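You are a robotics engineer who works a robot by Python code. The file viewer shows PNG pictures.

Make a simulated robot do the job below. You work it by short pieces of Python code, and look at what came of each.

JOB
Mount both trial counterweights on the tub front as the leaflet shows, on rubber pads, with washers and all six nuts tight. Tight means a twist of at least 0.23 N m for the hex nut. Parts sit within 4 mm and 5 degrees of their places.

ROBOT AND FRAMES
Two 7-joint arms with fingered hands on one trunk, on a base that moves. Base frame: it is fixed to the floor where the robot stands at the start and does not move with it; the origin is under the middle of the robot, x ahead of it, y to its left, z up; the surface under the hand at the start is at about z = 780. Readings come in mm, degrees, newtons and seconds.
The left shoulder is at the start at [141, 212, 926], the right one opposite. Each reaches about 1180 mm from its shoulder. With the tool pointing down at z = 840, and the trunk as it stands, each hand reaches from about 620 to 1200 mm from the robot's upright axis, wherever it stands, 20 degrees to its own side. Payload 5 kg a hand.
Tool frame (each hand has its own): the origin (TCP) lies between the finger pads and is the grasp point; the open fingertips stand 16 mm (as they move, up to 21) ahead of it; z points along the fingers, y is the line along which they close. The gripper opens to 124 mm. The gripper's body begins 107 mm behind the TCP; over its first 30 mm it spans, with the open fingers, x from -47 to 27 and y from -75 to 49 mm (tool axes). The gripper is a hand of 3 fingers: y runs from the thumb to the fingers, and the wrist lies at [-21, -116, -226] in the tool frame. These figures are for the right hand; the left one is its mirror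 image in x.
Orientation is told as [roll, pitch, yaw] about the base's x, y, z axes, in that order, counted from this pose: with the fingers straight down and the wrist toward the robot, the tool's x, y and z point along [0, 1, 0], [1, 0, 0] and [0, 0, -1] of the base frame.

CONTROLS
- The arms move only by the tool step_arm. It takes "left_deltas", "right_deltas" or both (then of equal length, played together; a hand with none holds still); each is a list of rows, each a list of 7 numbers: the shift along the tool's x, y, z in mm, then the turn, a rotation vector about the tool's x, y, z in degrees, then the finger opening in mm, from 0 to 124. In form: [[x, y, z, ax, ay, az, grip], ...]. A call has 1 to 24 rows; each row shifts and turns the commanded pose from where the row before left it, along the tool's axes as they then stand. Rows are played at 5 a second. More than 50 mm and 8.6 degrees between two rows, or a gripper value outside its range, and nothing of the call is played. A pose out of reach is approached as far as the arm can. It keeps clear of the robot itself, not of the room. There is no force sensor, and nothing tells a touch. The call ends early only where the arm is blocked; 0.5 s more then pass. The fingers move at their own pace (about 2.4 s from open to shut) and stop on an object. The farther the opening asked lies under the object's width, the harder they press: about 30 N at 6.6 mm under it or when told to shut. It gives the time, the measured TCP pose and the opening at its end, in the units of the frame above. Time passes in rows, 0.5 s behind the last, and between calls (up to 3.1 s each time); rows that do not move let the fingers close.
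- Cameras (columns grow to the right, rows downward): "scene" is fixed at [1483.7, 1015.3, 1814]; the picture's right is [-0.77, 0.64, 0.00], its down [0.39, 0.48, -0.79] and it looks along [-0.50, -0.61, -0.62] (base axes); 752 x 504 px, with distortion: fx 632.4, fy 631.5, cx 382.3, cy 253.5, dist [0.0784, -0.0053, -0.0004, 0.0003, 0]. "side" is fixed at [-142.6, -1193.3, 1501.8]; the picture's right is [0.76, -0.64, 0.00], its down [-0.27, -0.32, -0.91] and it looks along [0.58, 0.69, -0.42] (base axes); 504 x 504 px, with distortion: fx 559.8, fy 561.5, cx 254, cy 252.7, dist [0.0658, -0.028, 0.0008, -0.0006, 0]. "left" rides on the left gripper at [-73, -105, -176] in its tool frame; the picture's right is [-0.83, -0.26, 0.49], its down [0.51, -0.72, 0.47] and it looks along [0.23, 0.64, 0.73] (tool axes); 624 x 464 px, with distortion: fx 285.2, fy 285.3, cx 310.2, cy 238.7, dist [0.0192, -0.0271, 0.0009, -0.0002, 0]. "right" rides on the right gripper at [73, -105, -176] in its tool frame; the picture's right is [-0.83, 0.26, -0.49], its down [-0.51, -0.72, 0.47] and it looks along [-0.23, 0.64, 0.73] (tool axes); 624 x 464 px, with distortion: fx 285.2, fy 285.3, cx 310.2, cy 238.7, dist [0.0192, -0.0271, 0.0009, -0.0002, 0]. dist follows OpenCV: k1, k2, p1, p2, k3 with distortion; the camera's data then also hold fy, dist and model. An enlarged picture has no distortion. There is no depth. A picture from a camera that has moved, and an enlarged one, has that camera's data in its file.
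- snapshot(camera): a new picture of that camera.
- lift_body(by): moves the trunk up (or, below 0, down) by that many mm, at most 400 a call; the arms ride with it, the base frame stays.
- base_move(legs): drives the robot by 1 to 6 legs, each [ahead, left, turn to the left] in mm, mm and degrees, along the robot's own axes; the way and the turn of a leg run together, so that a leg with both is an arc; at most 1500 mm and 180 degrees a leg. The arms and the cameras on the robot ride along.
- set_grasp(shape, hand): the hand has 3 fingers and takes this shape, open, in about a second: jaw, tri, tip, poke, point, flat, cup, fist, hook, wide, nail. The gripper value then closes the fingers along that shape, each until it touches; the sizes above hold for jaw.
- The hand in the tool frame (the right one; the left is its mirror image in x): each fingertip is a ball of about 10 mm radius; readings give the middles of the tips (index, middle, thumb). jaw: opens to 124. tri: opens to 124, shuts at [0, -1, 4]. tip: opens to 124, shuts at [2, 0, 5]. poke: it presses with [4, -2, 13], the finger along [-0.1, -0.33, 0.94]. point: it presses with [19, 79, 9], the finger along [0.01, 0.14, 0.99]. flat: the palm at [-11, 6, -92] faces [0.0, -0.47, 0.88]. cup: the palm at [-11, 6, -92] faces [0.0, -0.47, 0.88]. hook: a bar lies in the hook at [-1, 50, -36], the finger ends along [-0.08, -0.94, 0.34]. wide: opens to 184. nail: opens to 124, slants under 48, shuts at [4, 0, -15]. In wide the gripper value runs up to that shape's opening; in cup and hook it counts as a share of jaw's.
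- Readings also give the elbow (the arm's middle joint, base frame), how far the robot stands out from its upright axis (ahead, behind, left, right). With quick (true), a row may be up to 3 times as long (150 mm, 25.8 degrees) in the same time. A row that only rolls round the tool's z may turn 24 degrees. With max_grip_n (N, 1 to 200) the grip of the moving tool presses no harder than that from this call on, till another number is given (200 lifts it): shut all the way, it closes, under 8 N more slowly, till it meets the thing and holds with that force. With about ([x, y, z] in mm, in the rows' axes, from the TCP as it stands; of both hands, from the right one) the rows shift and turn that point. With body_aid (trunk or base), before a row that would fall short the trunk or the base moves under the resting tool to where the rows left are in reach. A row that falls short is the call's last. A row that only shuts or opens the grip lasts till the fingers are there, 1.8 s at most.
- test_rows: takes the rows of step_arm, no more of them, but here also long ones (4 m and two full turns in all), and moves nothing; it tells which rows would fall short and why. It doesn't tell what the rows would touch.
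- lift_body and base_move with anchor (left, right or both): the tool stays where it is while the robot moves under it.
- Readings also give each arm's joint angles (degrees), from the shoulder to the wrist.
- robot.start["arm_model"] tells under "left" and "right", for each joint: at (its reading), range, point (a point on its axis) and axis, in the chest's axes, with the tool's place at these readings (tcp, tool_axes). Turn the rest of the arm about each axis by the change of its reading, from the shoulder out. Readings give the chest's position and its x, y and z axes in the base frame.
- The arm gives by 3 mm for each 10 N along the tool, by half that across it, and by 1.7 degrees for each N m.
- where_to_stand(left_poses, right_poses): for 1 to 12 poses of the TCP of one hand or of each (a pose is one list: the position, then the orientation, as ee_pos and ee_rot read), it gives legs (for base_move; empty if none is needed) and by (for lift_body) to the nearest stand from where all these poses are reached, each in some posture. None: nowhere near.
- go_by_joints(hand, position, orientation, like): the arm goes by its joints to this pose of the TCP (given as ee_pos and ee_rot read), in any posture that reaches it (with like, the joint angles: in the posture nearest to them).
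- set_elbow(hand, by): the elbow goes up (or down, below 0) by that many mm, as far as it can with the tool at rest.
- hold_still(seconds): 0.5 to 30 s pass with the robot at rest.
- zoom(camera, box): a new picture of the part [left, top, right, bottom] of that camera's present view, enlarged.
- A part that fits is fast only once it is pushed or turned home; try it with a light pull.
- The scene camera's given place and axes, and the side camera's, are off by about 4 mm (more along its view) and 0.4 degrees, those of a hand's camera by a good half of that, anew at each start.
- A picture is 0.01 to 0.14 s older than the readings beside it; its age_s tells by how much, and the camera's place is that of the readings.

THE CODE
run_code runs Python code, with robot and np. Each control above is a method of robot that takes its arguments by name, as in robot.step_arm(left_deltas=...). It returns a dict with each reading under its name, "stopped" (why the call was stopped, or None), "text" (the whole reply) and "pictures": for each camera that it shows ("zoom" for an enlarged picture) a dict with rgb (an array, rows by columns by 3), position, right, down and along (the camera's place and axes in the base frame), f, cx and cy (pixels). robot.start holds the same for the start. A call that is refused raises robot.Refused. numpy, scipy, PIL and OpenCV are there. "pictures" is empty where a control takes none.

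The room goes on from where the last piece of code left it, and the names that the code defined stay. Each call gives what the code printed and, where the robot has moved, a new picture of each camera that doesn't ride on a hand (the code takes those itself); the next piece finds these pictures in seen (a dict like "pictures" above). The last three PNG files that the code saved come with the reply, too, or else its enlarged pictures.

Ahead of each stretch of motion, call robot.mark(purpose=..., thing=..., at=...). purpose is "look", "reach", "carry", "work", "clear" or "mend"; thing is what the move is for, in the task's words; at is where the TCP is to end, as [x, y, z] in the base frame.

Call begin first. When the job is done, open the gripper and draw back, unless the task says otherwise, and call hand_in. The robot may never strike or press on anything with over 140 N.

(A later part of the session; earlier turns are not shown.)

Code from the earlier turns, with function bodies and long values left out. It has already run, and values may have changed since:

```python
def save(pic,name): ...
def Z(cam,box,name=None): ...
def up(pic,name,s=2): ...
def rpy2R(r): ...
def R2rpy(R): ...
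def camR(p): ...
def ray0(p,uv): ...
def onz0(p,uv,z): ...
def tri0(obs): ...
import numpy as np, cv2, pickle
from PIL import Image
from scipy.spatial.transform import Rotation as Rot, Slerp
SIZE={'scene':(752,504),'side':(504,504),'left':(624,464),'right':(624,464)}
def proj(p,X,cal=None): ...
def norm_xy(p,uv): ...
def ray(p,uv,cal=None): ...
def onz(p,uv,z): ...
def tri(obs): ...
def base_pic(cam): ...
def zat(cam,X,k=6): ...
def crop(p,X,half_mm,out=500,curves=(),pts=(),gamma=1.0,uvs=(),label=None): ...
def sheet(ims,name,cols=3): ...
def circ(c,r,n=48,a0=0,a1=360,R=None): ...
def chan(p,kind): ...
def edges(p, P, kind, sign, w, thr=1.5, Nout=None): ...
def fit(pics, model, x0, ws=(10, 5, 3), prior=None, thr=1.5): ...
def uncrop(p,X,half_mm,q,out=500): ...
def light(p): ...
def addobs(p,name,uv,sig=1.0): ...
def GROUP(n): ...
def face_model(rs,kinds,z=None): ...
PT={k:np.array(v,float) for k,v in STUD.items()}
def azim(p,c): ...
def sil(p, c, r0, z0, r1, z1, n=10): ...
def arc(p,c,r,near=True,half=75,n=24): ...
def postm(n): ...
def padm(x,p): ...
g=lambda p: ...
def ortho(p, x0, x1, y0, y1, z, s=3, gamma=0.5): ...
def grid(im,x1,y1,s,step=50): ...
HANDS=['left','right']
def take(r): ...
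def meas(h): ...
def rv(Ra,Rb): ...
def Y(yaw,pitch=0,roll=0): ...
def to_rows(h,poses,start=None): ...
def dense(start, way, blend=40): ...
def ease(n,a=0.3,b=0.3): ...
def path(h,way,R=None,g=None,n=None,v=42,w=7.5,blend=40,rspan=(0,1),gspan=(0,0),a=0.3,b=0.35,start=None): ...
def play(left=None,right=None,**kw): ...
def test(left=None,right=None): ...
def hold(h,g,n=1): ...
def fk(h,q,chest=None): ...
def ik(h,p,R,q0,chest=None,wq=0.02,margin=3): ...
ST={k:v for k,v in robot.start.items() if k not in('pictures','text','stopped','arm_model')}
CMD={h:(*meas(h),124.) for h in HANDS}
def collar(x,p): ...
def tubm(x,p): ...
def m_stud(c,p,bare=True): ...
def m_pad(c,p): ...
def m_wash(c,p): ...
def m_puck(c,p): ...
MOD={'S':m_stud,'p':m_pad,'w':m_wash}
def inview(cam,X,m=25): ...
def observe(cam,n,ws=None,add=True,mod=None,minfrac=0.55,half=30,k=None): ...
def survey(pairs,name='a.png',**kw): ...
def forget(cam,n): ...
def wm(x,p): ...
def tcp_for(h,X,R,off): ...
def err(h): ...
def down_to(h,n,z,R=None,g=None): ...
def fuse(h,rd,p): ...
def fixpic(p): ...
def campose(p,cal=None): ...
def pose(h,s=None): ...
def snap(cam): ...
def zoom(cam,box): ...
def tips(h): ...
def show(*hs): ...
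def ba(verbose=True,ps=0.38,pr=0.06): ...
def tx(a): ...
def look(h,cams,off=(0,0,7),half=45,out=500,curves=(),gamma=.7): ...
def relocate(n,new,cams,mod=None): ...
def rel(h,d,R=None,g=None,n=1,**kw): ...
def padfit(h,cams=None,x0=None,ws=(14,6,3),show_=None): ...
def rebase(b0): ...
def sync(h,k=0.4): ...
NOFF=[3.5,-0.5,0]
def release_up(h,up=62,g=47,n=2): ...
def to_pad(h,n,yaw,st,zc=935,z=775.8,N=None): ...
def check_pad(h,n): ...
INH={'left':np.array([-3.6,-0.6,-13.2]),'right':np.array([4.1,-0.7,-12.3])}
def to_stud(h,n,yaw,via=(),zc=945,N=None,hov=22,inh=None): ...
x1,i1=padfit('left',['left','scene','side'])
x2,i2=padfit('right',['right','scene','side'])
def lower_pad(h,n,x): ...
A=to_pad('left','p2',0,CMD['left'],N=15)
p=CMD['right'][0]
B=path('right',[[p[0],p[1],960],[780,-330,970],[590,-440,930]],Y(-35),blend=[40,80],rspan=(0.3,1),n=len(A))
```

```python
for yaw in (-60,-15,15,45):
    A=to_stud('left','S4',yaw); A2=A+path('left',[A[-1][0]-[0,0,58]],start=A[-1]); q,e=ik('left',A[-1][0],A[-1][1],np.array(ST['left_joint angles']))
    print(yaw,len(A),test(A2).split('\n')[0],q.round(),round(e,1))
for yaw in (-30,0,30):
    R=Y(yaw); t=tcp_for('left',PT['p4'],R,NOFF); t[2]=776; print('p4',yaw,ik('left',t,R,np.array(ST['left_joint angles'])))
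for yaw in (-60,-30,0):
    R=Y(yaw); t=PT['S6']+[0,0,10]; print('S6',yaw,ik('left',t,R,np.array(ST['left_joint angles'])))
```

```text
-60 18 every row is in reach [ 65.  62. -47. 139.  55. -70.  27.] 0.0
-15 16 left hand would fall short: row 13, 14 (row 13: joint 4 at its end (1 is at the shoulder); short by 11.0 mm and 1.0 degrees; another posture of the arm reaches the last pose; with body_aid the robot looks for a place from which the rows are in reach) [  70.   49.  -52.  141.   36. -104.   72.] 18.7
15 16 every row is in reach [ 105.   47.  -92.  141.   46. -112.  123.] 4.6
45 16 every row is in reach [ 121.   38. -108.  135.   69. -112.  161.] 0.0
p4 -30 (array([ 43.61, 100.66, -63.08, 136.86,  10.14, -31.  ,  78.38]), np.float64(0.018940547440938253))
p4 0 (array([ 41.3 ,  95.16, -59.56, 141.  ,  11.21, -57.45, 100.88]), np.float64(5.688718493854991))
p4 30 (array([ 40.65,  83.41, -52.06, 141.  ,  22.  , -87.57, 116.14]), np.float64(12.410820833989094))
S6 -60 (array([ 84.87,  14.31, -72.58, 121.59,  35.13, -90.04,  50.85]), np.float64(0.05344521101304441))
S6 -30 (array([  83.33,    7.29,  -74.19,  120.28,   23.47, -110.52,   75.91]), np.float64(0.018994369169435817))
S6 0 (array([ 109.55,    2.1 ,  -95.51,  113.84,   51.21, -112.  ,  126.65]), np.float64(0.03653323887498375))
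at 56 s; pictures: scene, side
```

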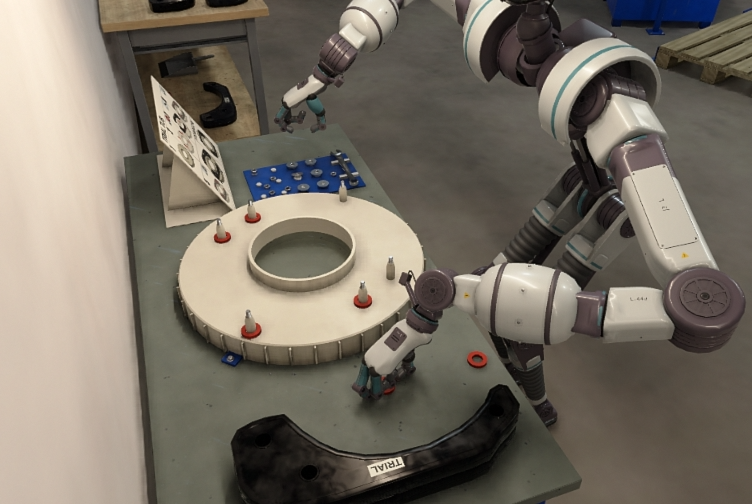

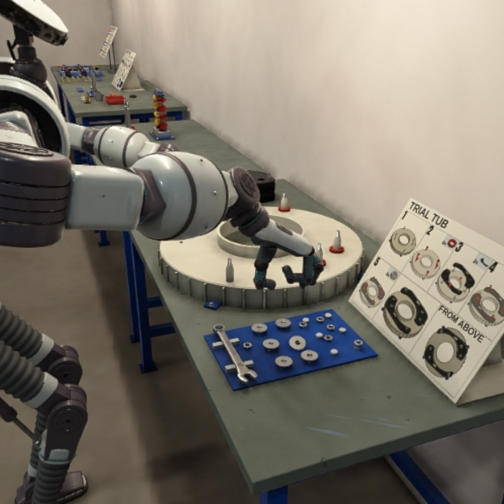

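```python
sync('left',0.3)
A=to_stud('left','S4',-70); print(len(A),test(A).split('\n')[0])
robot.mark(purpose='reach',thing='rubber pad',at=list(CMD['left'][0]))
r=play(hold('left',0.),max_grip_n=5); print(ST['left_grip_width'])
A=to_stud('left','S4',-70)
robot.mark(purpose='carry',thing='rubber pad',at=list(A[-1][0]))
r=play(A); show('left')
x1,i1=padfit('left',['left','scene']); sheet(i1,'b.png'); print(PT['S4']-x1[:3])
```

```text
21 every row is in reach
33.7
left p [748.3 148.6 912.4] rpy [ -0.2  -0.2 -69.9] dp [ 0.64 -0.78  1.14] dr [-0.22  0.11  0.05] g 33.2 tips [[-4.1, 25.4, -15.1], [13.4, -4.5, -67.8], [-3.3, -27.7, -16.6]] q [65, 62, -44, 137, 63, -67, 14] elb [641.0, 688.0, 1048.0]
stop 24 t 62.3 chest [259.7, 167.6, 1238.5] base [202.3, 186.2, -19.2]
left pad [744.31 147.33 924.54   0.83  -0.74] in tool [ -4.19  -0.09 -12.13] 221 341
[ -0.28   1.41 -22.08]
at 62 s; pictures: scene, side, b.png
```

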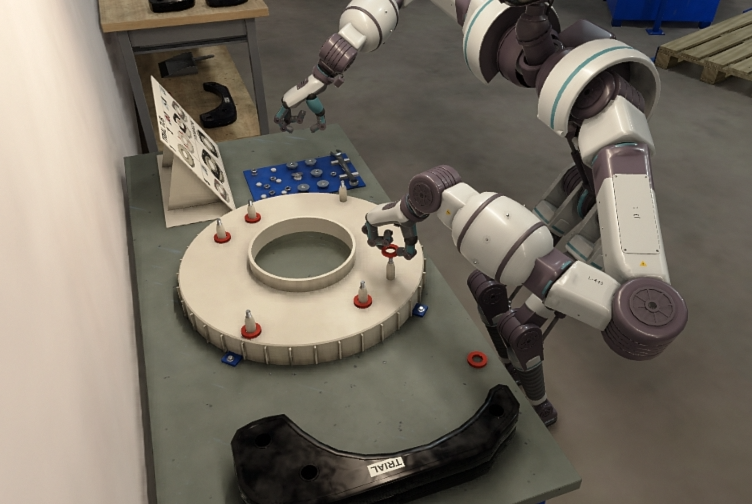

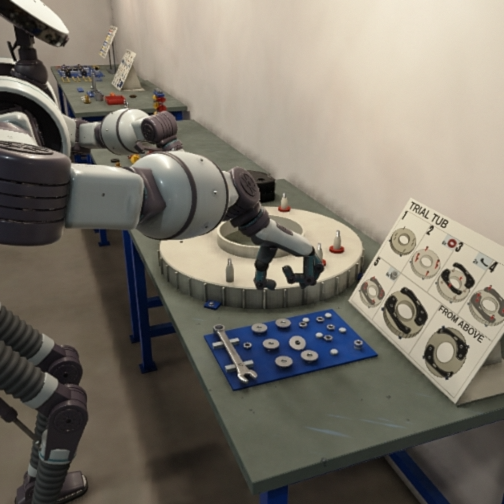

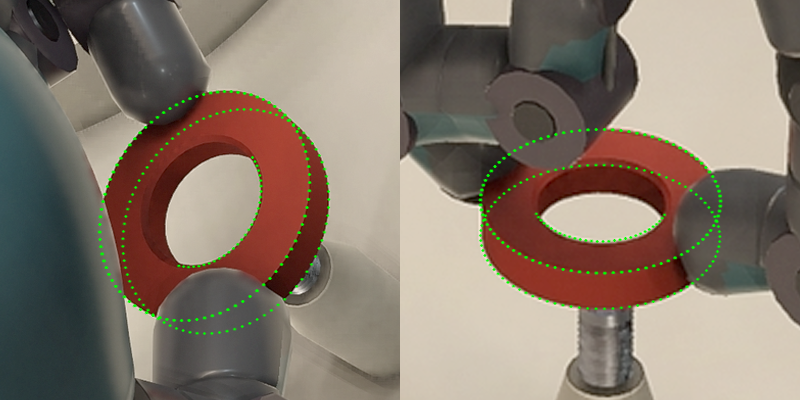

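```python
A=lower_pad('left','S4',x1)
robot.mark(purpose='carry',thing='rubber pad',at=list(A[-1][0]))
r=play(A); print(ST['left_grip_width'])
robot.mark(purpose='clear',thing='rubber pad',at=list(CMD['left'][0]+[0,0,70]))
r=play(release_up('left')); sync('left',0.3)
A=to_pad('left','p4',-70,CMD['left'],N=14); tt=test(A); print(len(A),tt.split('\n')[0])
if tt.startswith('every'):
    robot.mark(purpose='reach',thing='rubber pad',at=list(A[-1][0]))
    r=play(A); show('left')
    sheet([check_pad('left','p4')]+[crop(zat('scene',PT[n]-[0,0,30]),PT[n]-[0,0,30],50,330) for n in ['S4']],'a.png',4)
```

```text
32.2
17 every row is in reach
left p [737.4 426.5 775.6] rpy [ -0.   -0.2 -69.9] dp [-0.33 -1.28 -0.22] dr [-0.19 -0.02  0.07] g 47.2 tips [[-2.6, 33.2, -14.1], [13.0, -4.8, -57.1], [-3.0, -35.2, -15.6]] q [49, 100, -63, 127, 97, -17, -36] elb [502.0, 811.0, 1284.0]
stop 27 t 69.5 chest [257.5, 167.1, 1240.3] base [202.3, 186.2, -19.2]
left p4 0.71 in tool [ -3.54  -1.83 -13.78]
at 69 s; pictures: scene, side, a.png
```

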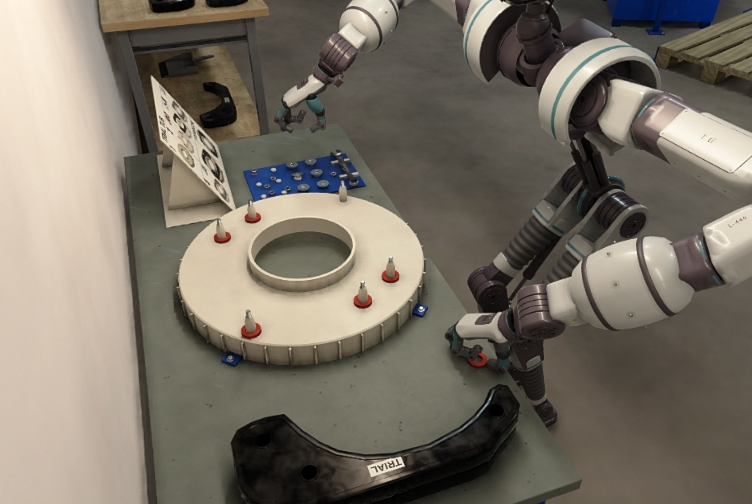

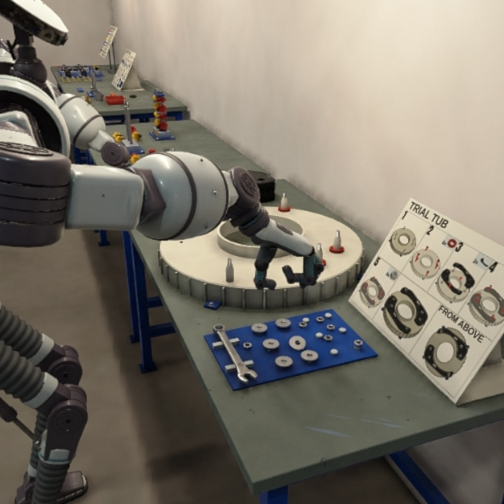

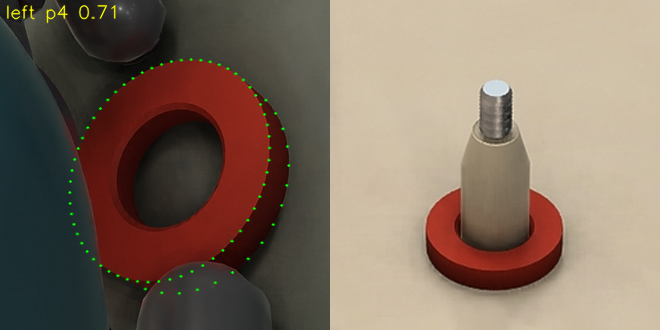

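```python
sync('left',0.3)
A=to_stud('left','S6',-80,via=[[790,130,950]]); tt=test(A); print(len(A),tt.split('\n')[0])
if tt.startswith('every'):
    robot.mark(purpose='reach',thing='rubber pad',at=list(CMD['left'][0]))
    r=play(hold('left',0.),max_grip_n=5); print(ST['left_grip_width'])
    A=to_stud('left','S6',-80,via=[[790,130,950]])
    if len(A)>24: 
        k=len(A)-24
    robot.mark(purpose='carry',thing='rubber pad',at=list(A[-1][0]))
    r=play(A[:len(A)-24]) if len(A)>24 else None
    r=play(A[-24:]); show('left')
    x1,i1=padfit('left',['left','scene','side']); sheet(i1,'b.png'); print(PT['S6']-x1[:3])
```

```text
26 every row is in reach
34.2
left p [ 636.1 -187.   912.7] rpy [  0.1  -0.1 -80. ] dp [0.26 0.77 1.44] dr [-0.08 -0.16 -0.05] g 31.4 tips [[-4.7, 25.6, -14.6], [12.8, -3.7, -68.8], [-3.4, -28.2, -15.7]] q [79, 14, -64, 119, 44, -85, 24] elb [727.0, 318.0, 945.0]
stop 30 t 76.9 chest [258.6, 167.8, 1239.1] base [202.3, 186.2, -19.2]
left pad [ 633.86 -187.21  922.72   -4.56   -3.25] in tool [ -2.22  -0.2  -10.01] 287 541
[ -1.66  -0.63 -20.25]
at 77 s; pictures: scene, side, b.png
```

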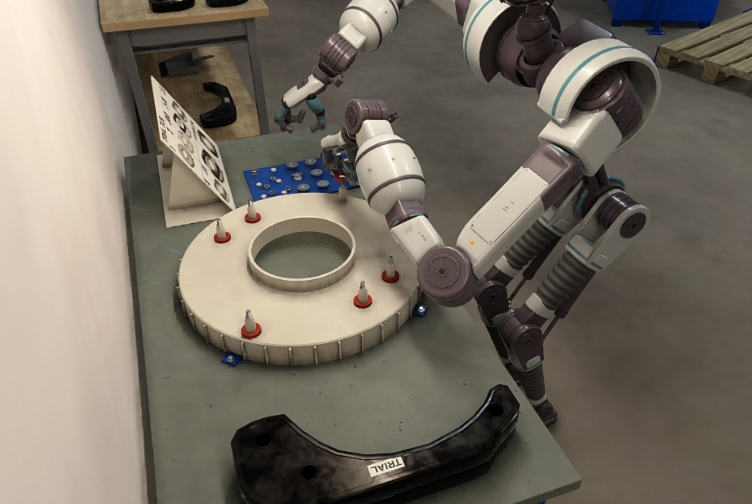

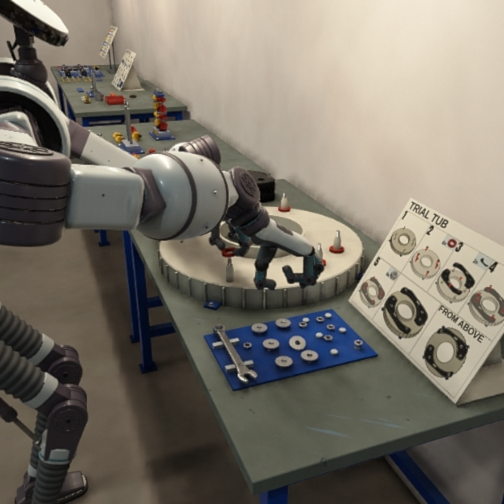

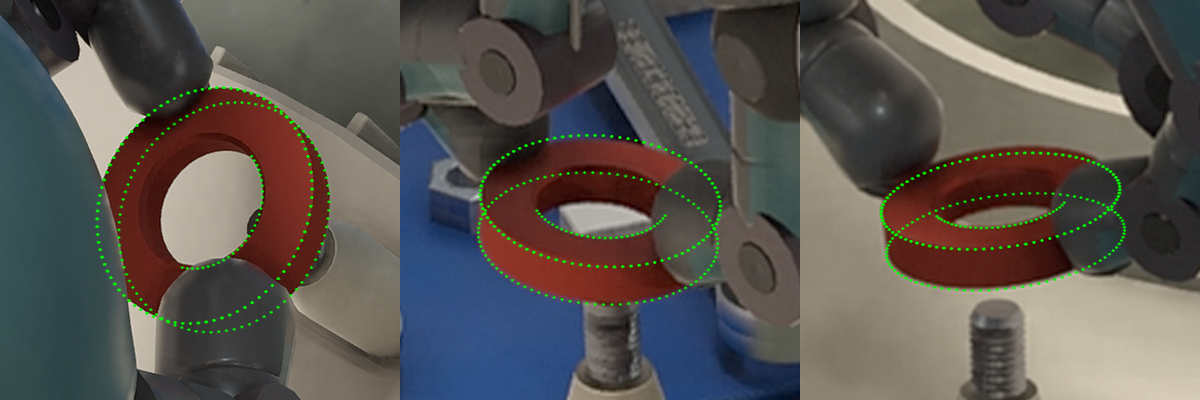

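```python
xx=x1.copy(); xx[:2]+=np.array([0.25,-0.3])
A=lower_pad('left','S6',xx); A=[(p+[0,0,4*min(1,(i+1)/len(A))],R,g) for i,(p,R,g) in enumerate(A)]
robot.mark(purpose='carry',thing='rubber pad',at=list(A[-1][0]))
r=play(A); print(ST['left_grip_width'])
robot.mark(purpose='clear',thing='rubber pad',at=list(CMD['left'][0]+[0,0,70]))
r=play(release_up('left')); sync('left',0.3); show('left')
sheet(look('left',['left','scene','side'],half=50,off=(0,0,-5)),'a.png')
# weight model from the scene camera
def holem(z):
    return lambda x,p:[(circ([x[0],x[1],z],x[2],40),'log',1)]
WH={}
for n,g in dict(h1=(1217,360),h2=(1189,464),h3=(852,577)).items():
    X=np.array([*g,860.8]); p=zat('scene',X); x,info=fit([p],holem(860.8),[*g,13.5],ws=(14,6,3),thr=0.8); WH[n]=x; print(n,x,info['inl'],info['n'])
print(np.linalg.norm(WH['h1'][:2]-WH['h2'][:2]),np.linalg.norm(WH['h3'][:2]-WH['h2'][:2]),np.linalg.norm(WH['h3'][:2]-WH['h1'][:2]))
D=lambda a,b:np.linalg.norm(PT[a][:2]-PT[b][:2]); print(D('S5','S4'),D('S4','S6'),D('S5','S6'),D('S3','S2'),D('S2','S1'),D('S3','S1'))
WP=zoom('scene',[220,370,540,504]); im=ortho(WP,780,1330,280,680,858,3); Image.fromarray(grid(im,1330,680,3)).save('b.png')
```

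```text
31.4
left p [ 634.7 -187.6  858.4] rpy [  0.1  -0.2 -80.1] dp [ 0.    0.31 -0.48] dr [-0.09 -0.1  -0.05] g 48.6 tips [[-2.6, 33.3, -13.5], [12.6, -4.3, -57.0], [-3.0, -35.7, -16.2]] q [76, 16, -67, 118, 40, -80, 23] elb [713.0, 334.0, 922.0]
stop 32 t 80.4 chest [258.1, 167.5, 1237.9] base [202.3, 186.2, -19.2]
h1 [1215.4   360.82   13.7 ] 40 40
h2 [1188.65  464.87   13.68] 40 40
h3 [852.17 578.22  13.68] 40 40
107.43483674064082 355.0543673913083 423.31303637845446
107.32696648494407 354.6803662223626 422.8154473724814 107.17326109679055 354.88612415843517 422.956887402356
at 80 s; pictures: scene, side, a.png, b.png
```

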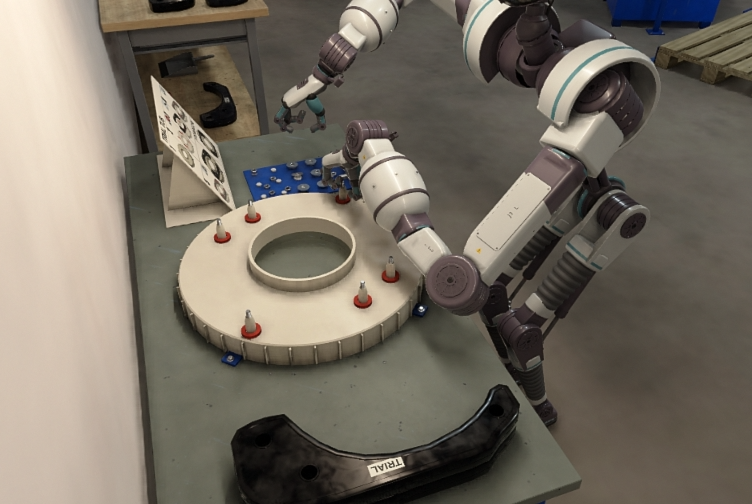

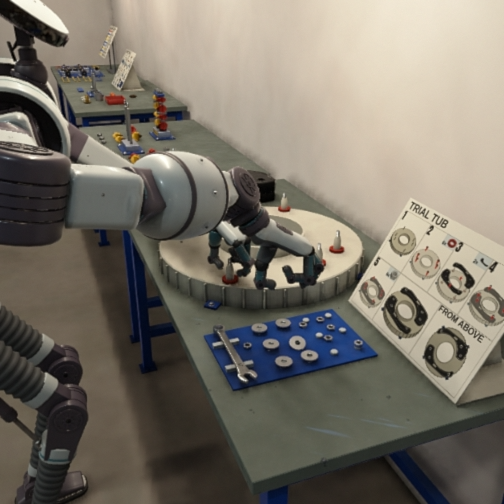

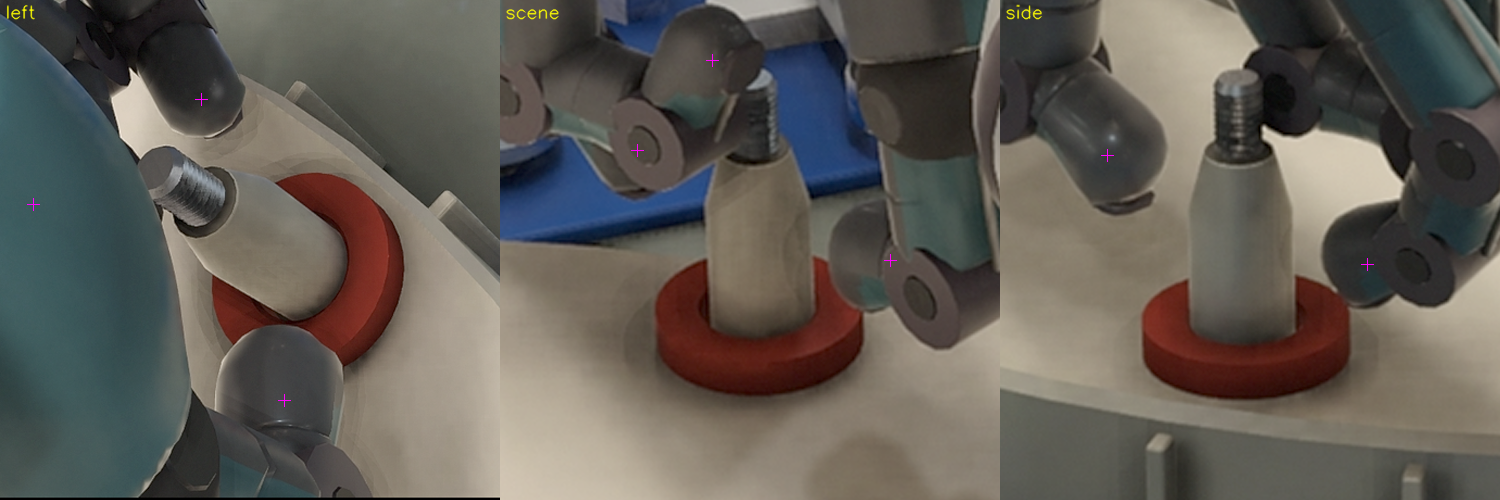

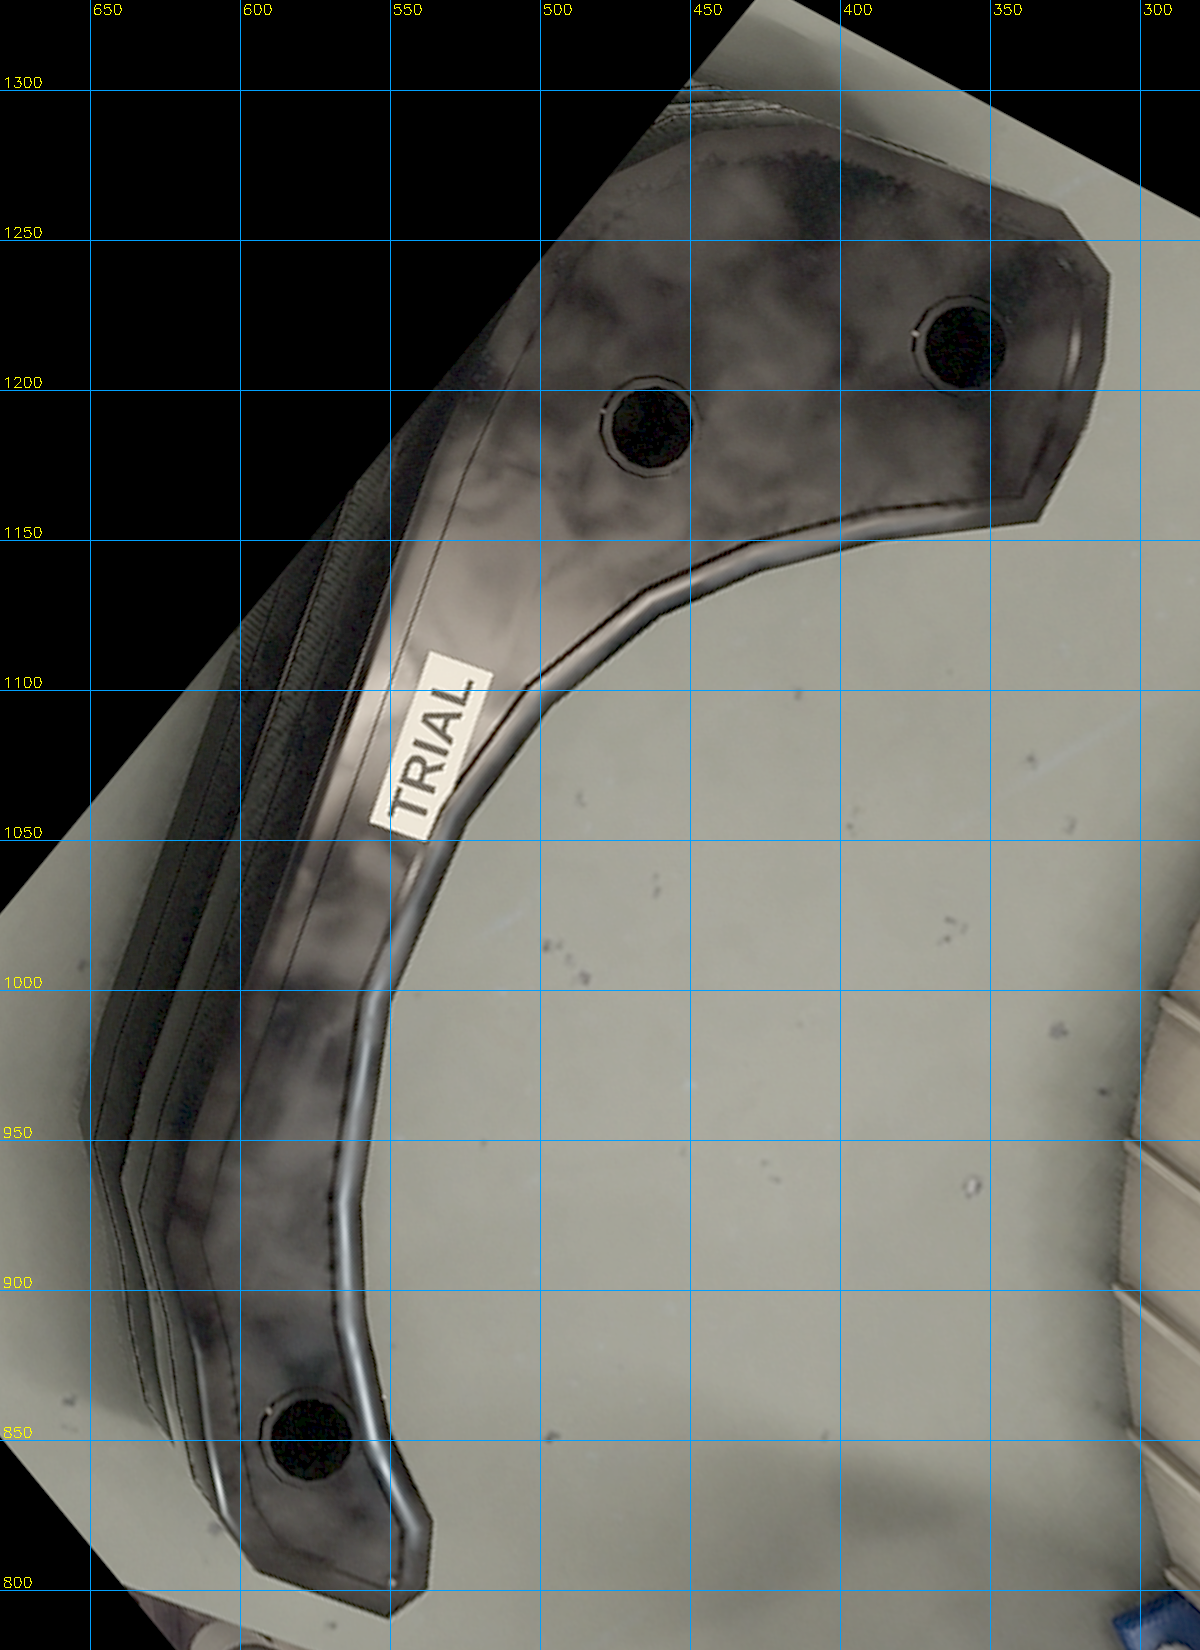

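```python
px=[(388,1617),(427,1590),(433,1525),(392,1440),(365,1320),(362,1205),(392,990),(465,825),(550,708),(660,615),(760,570),(880,541),(1038,521),(1085,430),(1105,360),(1110,272),(1062,209),(820,125),(700,135),(610,178),(520,300),(440,435),(355,680),(250,990),(167,1235),(195,1350),(215,1490),(258,1572)]
OUT=np.array([(1330-r/3,680-c/3) for c,r in px])
m=np.zeros((1650,1200),np.uint8); cv2.fillPoly(m,[np.array(px)],1)
rr_,cc_=np.nonzero(m); print('area',len(rr_)/9,'centroid',1330-rr_.mean()/3,680-cc_.mean()/3)
for n in WH: cv2.circle(m,(int((680-WH[n][1])*3),int((1330-WH[n][0])*3)),41,0,-1)
rr_,cc_=np.nonzero(m); COM=np.array([1330-rr_.mean()/3,680-cc_.mean()/3]); print('holes out',COM)
def cut(c,ang,OUT=OUT):
    d=np.array([np.cos(np.radians(ang)),np.sin(np.radians(ang))]); o=[]
    for a,b in zip(OUT,np.roll(OUT,-1,0)):
        M=np.array([d,a-b]).T
        if abs(np.linalg.det(M))<1e-6: continue
        s,t=np.linalg.solve(M,a-c)
        if 0<=t<1: e=b-a; o.append((round(s,1),round((np.degrees(np.arctan2(e[1],e[0]))+90-ang+90)%180-90,1)))
    return sorted(o)
for ang in (45,50,55,60,65,70):
    n=np.array([-np.sin(np.radians(ang)),np.cos(np.radians(ang))]); print(ang,cut(COM,ang),cut(COM+12*n,ang),cut(COM-12*n,ang))
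def rigid2(A,B):
    A=np.asarray(A)[:,:2];B=np.asarray(B)[:,:2];a=A-A.mean(0);b=B-B.mean(0)
    th=np.arctan2((a[:,0]*b[:,1]-a[:,1]*b[:,0]).sum(),(a*b).sum()); Q=np.array([[np.cos(th),-np.sin(th)],[np.sin(th),np.cos(th)]]); return np.degrees(th),Q,B.mean(0)-Q@A.mean(0)
HW=np.array([WH[n][:2] for n in('h1','h2','h3')])
SA=['S5','S4','S6'];SB=['S3','S2','S1']
for S in(SA,SB):
    th,Q,t=rigid2(HW,[PT[n] for n in S]); print(th,Q@COM+t,(HW@Q.T+t-np.array([PT[n][:2] for n in S])).round(2).tolist())
```

```text
area 47597.666666666664 centroid 1103.7197466106727 484.281338098584
holes out [1104.41  484.9 ]
45 [(np.float64(-0.4), np.float64(-4.8)), (np.float64(80.2), np.float64(25.9))] [(np.float64(0.6), np.float64(-4.8)), (np.float64(74.4), np.float64(25.9))] [(np.float64(-1.4), np.float64(-4.8)), (np.float64(86.0), np.float64(25.9))]
50 [(np.float64(-0.4), np.float64(-9.8)), (np.float64(77.2), np.float64(20.9))] [(np.float64(1.7), np.float64(-9.8)), (np.float64(72.7), np.float64(20.9))] [(np.float64(-2.4), np.float64(-9.8)), (np.float64(81.8), np.float64(20.9))]
55 [(np.float64(-0.4), np.float64(-14.8)), (np.float64(75.0), np.float64(15.9))] [(np.float64(2.8), np.float64(-14.8)), (np.float64(71.6), np.float64(15.9))] [(np.float64(-3.5), np.float64(-14.8)), (np.float64(78.4), np.float64(15.9))]
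60 [(np.float64(-0.4), np.float64(-19.8)), (np.float64(73.5), np.float64(10.9))] [(np.float64(3.9), np.float64(-19.8)), (np.float64(71.2), np.float64(10.9))] [(np.float64(-4.7), np.float64(-19.8)), (np.float64(75.8), np.float64(10.9))]
65 [(np.float64(-0.4), np.float64(-24.8)), (np.float64(72.6), np.float64(5.9))] [(np.float64(5.1), np.float64(-24.8)), (np.float64(71.3), np.float64(5.9))] [(np.float64(-5.9), np.float64(-24.8)), (np.float64(73.8), np.float64(5.9))]
70 [(np.float64(-0.4), np.float64(-29.8)), (np.float64(72.2), np.float64(0.9))] [(np.float64(6.5), np.float64(-29.8)), (np.float64(72.0), np.float64(0.9))] [(np.float64(-7.3), np.float64(-29.8)), (np.float64(72.4), np.float64(0.9))]
90.23076079173816 [724.36  64.51] [[0.11, 0.18], [0.02, 0.08], [-0.13, -0.26]]
-89.77728644393196 [ 995.93 -155.68] [[-0.16, -0.12], [0.09, -0.03], [0.08, 0.15]]
at 80 s; pictures: none, as the robot has not moved
```

```python
p=CMD['left'][0]
A=path('left',[[p[0],p[1],950],[760,0,975]],Y(-90),blend=40,rspan=(0.3,1),v=45); print(len(A),test(A).split('\n')[0])
robot.mark(purpose='clear',thing='rubber pad',at=list(A[-1][0]))
r=play(A)
robot.mark(purpose='reach',thing='upper trial counterweight',at=[1122,517,838])
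r=take(robot.set_grasp(shape='jaw',hand='left')); CMD['left']=(CMD['left'][0],CMD['left'][1],124.)
r=take(robot.base_move(legs=[[0,110,0]],anchor='right'))
for h in HANDS: sync(h,1.0)
show()
RW=Y(-125); TW=np.array([1122.2,517.3,837.5])
A=path('left',[TW+[0,0,130],TW+[0,0,62]],RW,100,blend=70,rspan=(0,0.8)); A2=A+path('left',[TW],start=A[-1]); print(len(A),test(A2))
```

```text
9 every row is in reach
left p [798.6 103.7 976.1] rpy [ -0.3  -0.  -90. ] dp [0. 0. 0.] dr [0. 0. 0.] g 116.3 tips [[-7.9, 72.2, 4.2], [15.4, 72.2, 4.8], [-0.8, -71.3, 2.9]] q [79, 38, -48, 123, 72, -81, -1] elb [778.0, 612.0, 1003.0]
right p [ 590.5 -440.1  930.2] rpy [ -0.2  -0.3 -34.9] dp [0. 0. 0.] dr [ 0.  0. -0.] g 48.2 tips [[3.0, 33.9, -15.3], [-13.1, -4.1, -57.4], [3.0, -34.9, -15.9]] q [38, 108, -34, 120, 57, -37, 63] elb [93.0, -369.0, 1359.0]
stop 35 t 86.3 chest [295.6, 272.9, 1239.7] base [243.5, 290.1, -19.6]
18 every row is in reach
left fingertips at the last pose, as now bent (base frame): [[1074.0, 463.0, 833.0], [1093.0, 449.0, 832.0], [1163.0, 577.0, 835.0]]
at 86 s; pictures: scene, side
```

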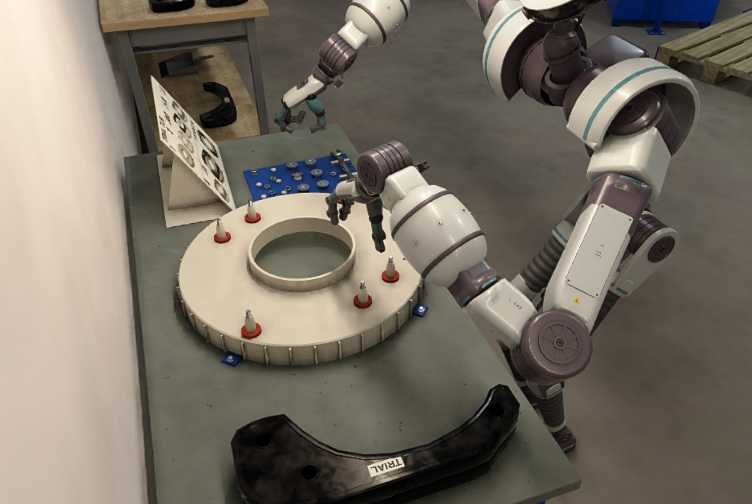

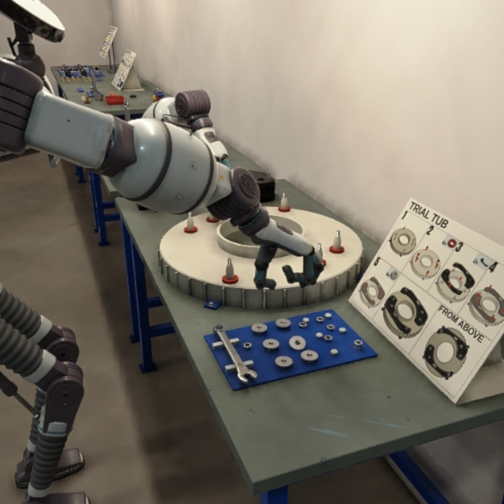

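```python
def m_stud2(c,p):
    z=c[2]; out=[(circ(c,4.05,28),'gray',0)]
    for P,N in sil(p,c,4.95,z-9,4.95,z-1.5,6): out.append((P,'gray',0,N))
    P,N=arc(p,c-np.array([0,0,15.5]),6.85,n=14); out.append((P,'gray',0,N))
    return out
MOD['S']=m_stud2
survey([('left',n) for n in ['S1','S2','S3','S4','S5','S6']]+[('right',n) for n in ['w1','w2','w3']],name='b.png')
A=path('left',[TW+[0,0,125],TW+[0,0,30]],RW,100,blend=80,rspan=(0,0.7),b=0.25,v=46); A+=path('left',[TW],start=A[-1],v=13,a=0,b=0.6); print(len(A))
r=play(A,max_grip_n=200); show('left')
sheet(look('left',['left','scene','side'],half=90,off=(0,0,-5),gamma=.5),'a.png')
```

```text
left S1 0.72 [ 0.06 -0.46] | numpy/_core/fromnumeric.py:3860: RuntimeWarning: Mean of empty slice.
  return _methods._mean(a, axis=axis, dtype=dtype,
numpy/_core/_methods.py:144: RuntimeWarning: invalid value encountered in scalar divide
  ret = ret.dtype.type(ret / rcount)
left S2 0.0 [0. 0.] | left S3 0.54 [-1.18 -0.76] | left S4 0.8 [-0.04 -0.08] | left S5 0.61 [ 0.03 -0.25] | left S6 0.7 [-0.09 -0.56] | right w1 1.0 [0.6  0.39] | right w2 1.0 [0.59 0.31] | right w3 1.0 [ 0.68 -0.15] | 
20
left p [1121.2  516.8  836.7] rpy [  -0.    -0.  -125.1] dp [-0.98 -0.51 -0.83] dr [-0.02  0.03 -0.11] g 99.0 tips [[-7.1, 60.7, 4.8], [16.3, 59.8, 5.0], [-0.4, -60.4, 3.5]] q [84, 49, -44, 55, 98, -103, -104] elb [772.0, 693.0, 1065.0]
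stop 36 t 94.6 chest [295.9, 271.6, 1239.1] base [243.5, 289.9, -19.6]
at 95 s; pictures: scene, side, b.png, a.png
```

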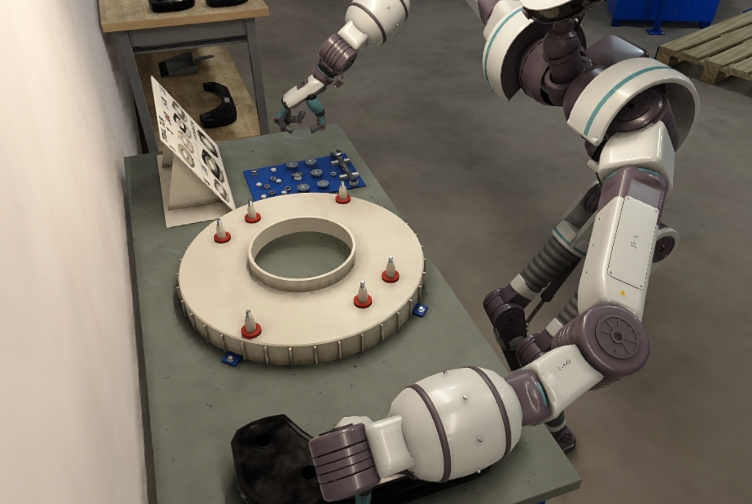

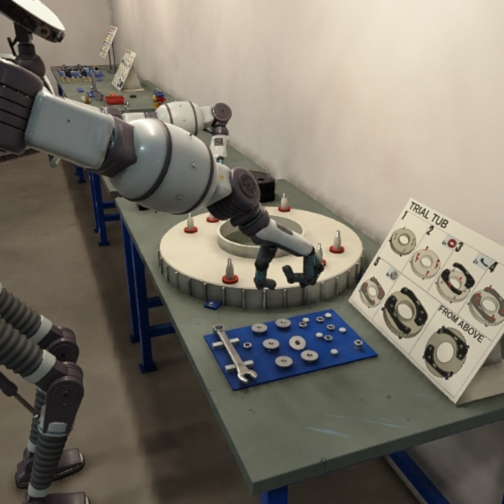

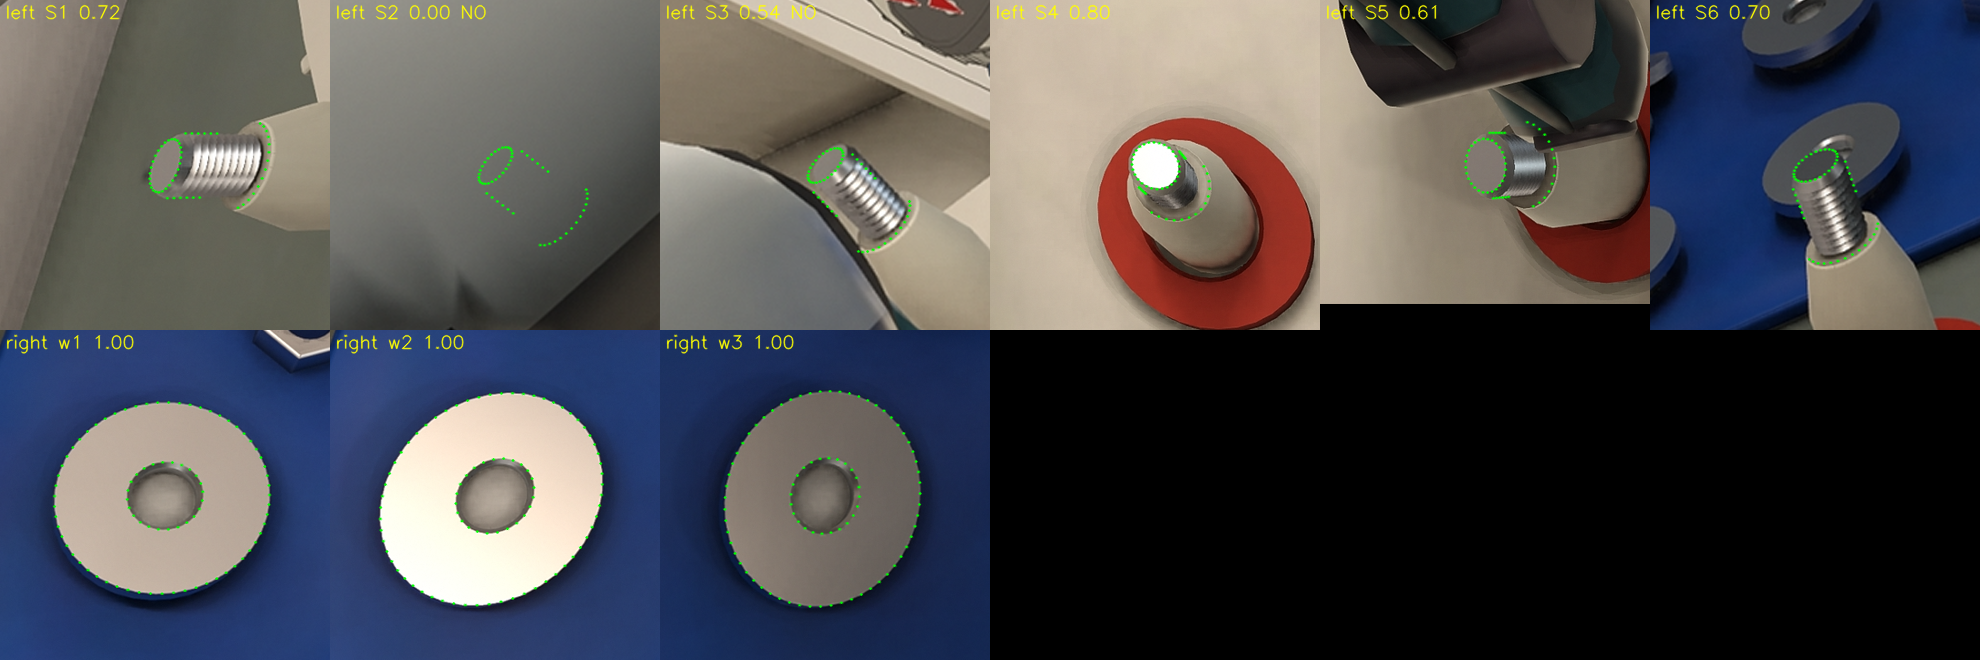

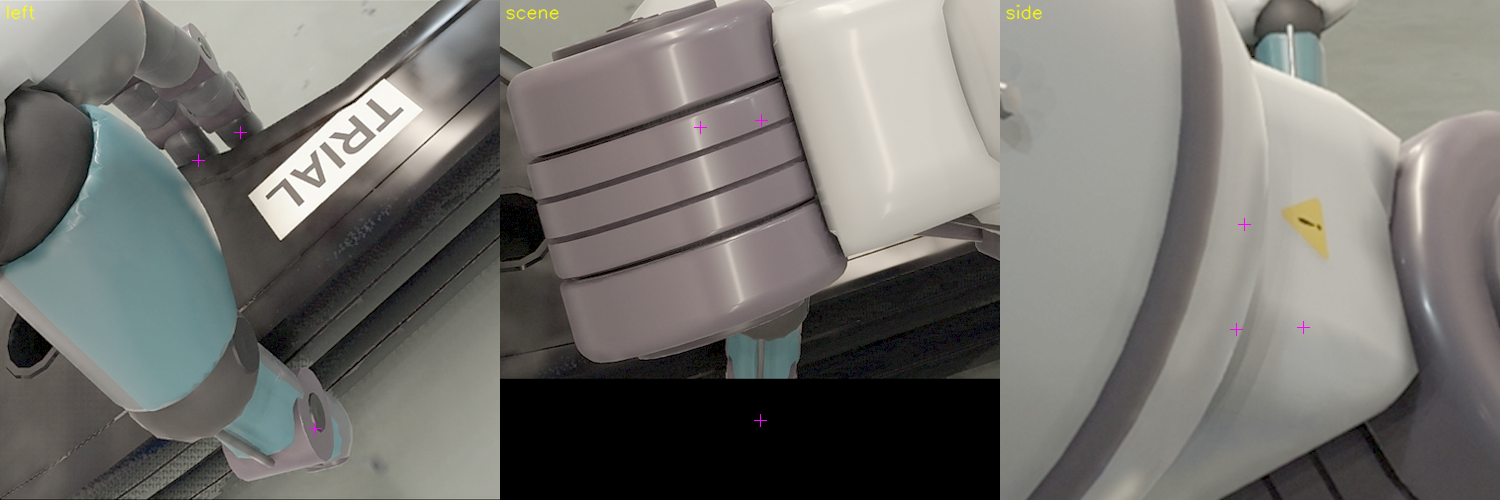

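```python
lib=r'''
W0C=np.array([1104.4,484.9,860.8])
def wT(x): 
    Q=Rot.from_rotvec(np.radians([x[3],x[4],0])).as_matrix()@Rot.from_euler('z',x[5],degrees=True).as_matrix()
    return lambda P:(np.asarray(P,float)-W0C)@Q.T+np.array(x[:3]), Q
HW3=np.c_[HW,np.full(3,860.8)]
def wfit(x0,views,ws=(14,6,3),prior=(5,5,5,3,3,3),name=None):
    T,Q=wT(x0); ps=[]
    for c,f in views:
        X=T(HW3[f]) if f<3 else T(LAB.mean(0)); p=base_pic(c); o,Rc=campose(p); d=(X-o)@Rc[:,2]
        p=zat(c,X,float(np.clip(SIZE[c][1]/(2*48*p['f']/d),1,6))); p['feat']=f; ps.append(p)
    def m(x,p):
        T,Q=wT(x); f=p['feat']
        if f<3: return [(T(circ(HW3[f],13.68,40)),'log',1)]
        out=[]
        for a,b in zip(LAB,np.roll(LAB,-1,0)):
            P=T(a+np.linspace(.08,.92,14)[:,None]*(b-a)); out.append((P,'gray',-1,P-T(LAB.mean(0))))
        return out
    x,info=fit(ps,m,x0,ws=ws,prior=prior,thr=0.8); T,Q=wT(x)
    print('weight',x,info['inl'],info['n'],'holes',T(HW3).round(1).tolist())
    ims=[crop(p,T(HW3[p['feat']]) if p['feat']<3 else T(LAB.mean(0)),42,330,curves=[c[0] for c in m(x,p)],gamma=.5,label='%s %d'%(p['cam'],p['feat'])) for p in ps]
    if name: sheet(ims,name,6)
    return x
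'''
open('lib7.py','w').write(lib); exec(lib)
LAB=np.array([[1330-r/3,680-c/3,860.3] for c,r in[(430,653),(492,673),(425,843),(371,822)]])
pz=zat('left',LAB.mean(0),2.5)
def lm(x,p):
    L=np.c_[np.array(x).reshape(4,2),np.full(4,860.3)]; out=[]
    for a,b in zip(L,np.roll(L,-1,0)):
        P=a+np.linspace(.08,.92,14)[:,None]*(b-a); out.append((P,'gray',-1,P-L.mean(0)))
    return out
LAB[:,:2]=(LAB[:,:2]-LAB[:,:2].mean(0))+[1081.5,536.8]
x,info=fit([pz],lm,LAB[:,:2].ravel(),ws=(14,6,3)); LAB[:,:2]=x.reshape(4,2); print(LAB,info['inl'],info['n'])
V=[('left',3),('left',2),('left',1),('scene',0)]
xw0=wfit([*W0C,0,0,0],V,name='a.png'); P0,R0h=pose('left')
robot.mark(purpose='reach',thing='upper trial counterweight',at=list(CMD['left'][0]))
r=play(hold('left',0.,1),max_grip_n=200); show('left')
xw1=wfit(xw0,V)
robot.mark(purpose='carry',thing='upper trial counterweight',at=list(CMD['left'][0]+[0,0,18]))
r=play(rel('left',[0,0,18],n=4)); show('left')
xw2=wfit(xw1+[0,0,13,0,0,0],V,ws=(30,14,6,3),prior=(8,8,8,5,5,5),name='b.png')
Image.fromarray((255*(np.asarray(base_pic('left')['rgb'])/255.)**.6).astype(np.uint8)).resize((1248,928)).save('c.png')
```

```text
[[1113.72  538.66  860.3 ]
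 [1106.26  517.77  860.3 ]
 [1049.76  537.89  860.3 ]
 [1057.08  558.67  860.3 ]] 52 55
weight [1104.28  484.61  860.14    0.24   -0.38    0.01] 118 133 holes [[1215.3, 360.5, 860.3], [1188.5, 464.6, 860.6], [852.0, 577.9, 858.9]]
left p [1121.3  516.9  836.7] rpy [   0.    -0.  -125.1] dp [-0.87 -0.4  -0.78] dr [-0.03  0.01 -0.14] g 75.7 tips [[-8.5, 41.7, 4.8], [15.9, 49.0, 4.8], [0.7, -52.0, 3.2]] q [84, 49, -44, 55, 98, -103, -104] elb [772.0, 693.0, 1065.0]
stop 37 t 96.1 chest [295.8, 271.6, 1239.0] base [243.5, 289.9, -19.6]
weight [1104.28  484.57  860.21    0.17   -0.27    0.02] 119 131 holes [[1215.3, 360.5, 860.4], [1188.5, 464.6, 860.5], [852.0, 577.8, 859.3]]
left p [1122.   518.3  844.1] rpy [  -0.2   -0.2 -125.1] dp [ -0.16   1.04 -11.39] dr [-0.06  0.29 -0.1 ] g 65.9 tips [[-9.4, 38.5, 4.7], [14.7, 47.0, 4.6], [-1.6, -46.6, 4.0]] q [85, 50, -46, 55, 99, -103, -104] elb [774.0, 694.0, 1073.0]
stop 38 t 97.4 chest [297.0, 271.9, 1238.7] base [243.5, 289.8, -19.6]
weight [1105.94  483.43  862.88   -0.55    1.52    0.24] 86 105 holes [[1217.4, 359.8, 861.1], [1190.2, 463.7, 860.8], [853.4, 575.7, 868.7]]
at 97 s; pictures: scene, side, a.png, b.png, c.png
```

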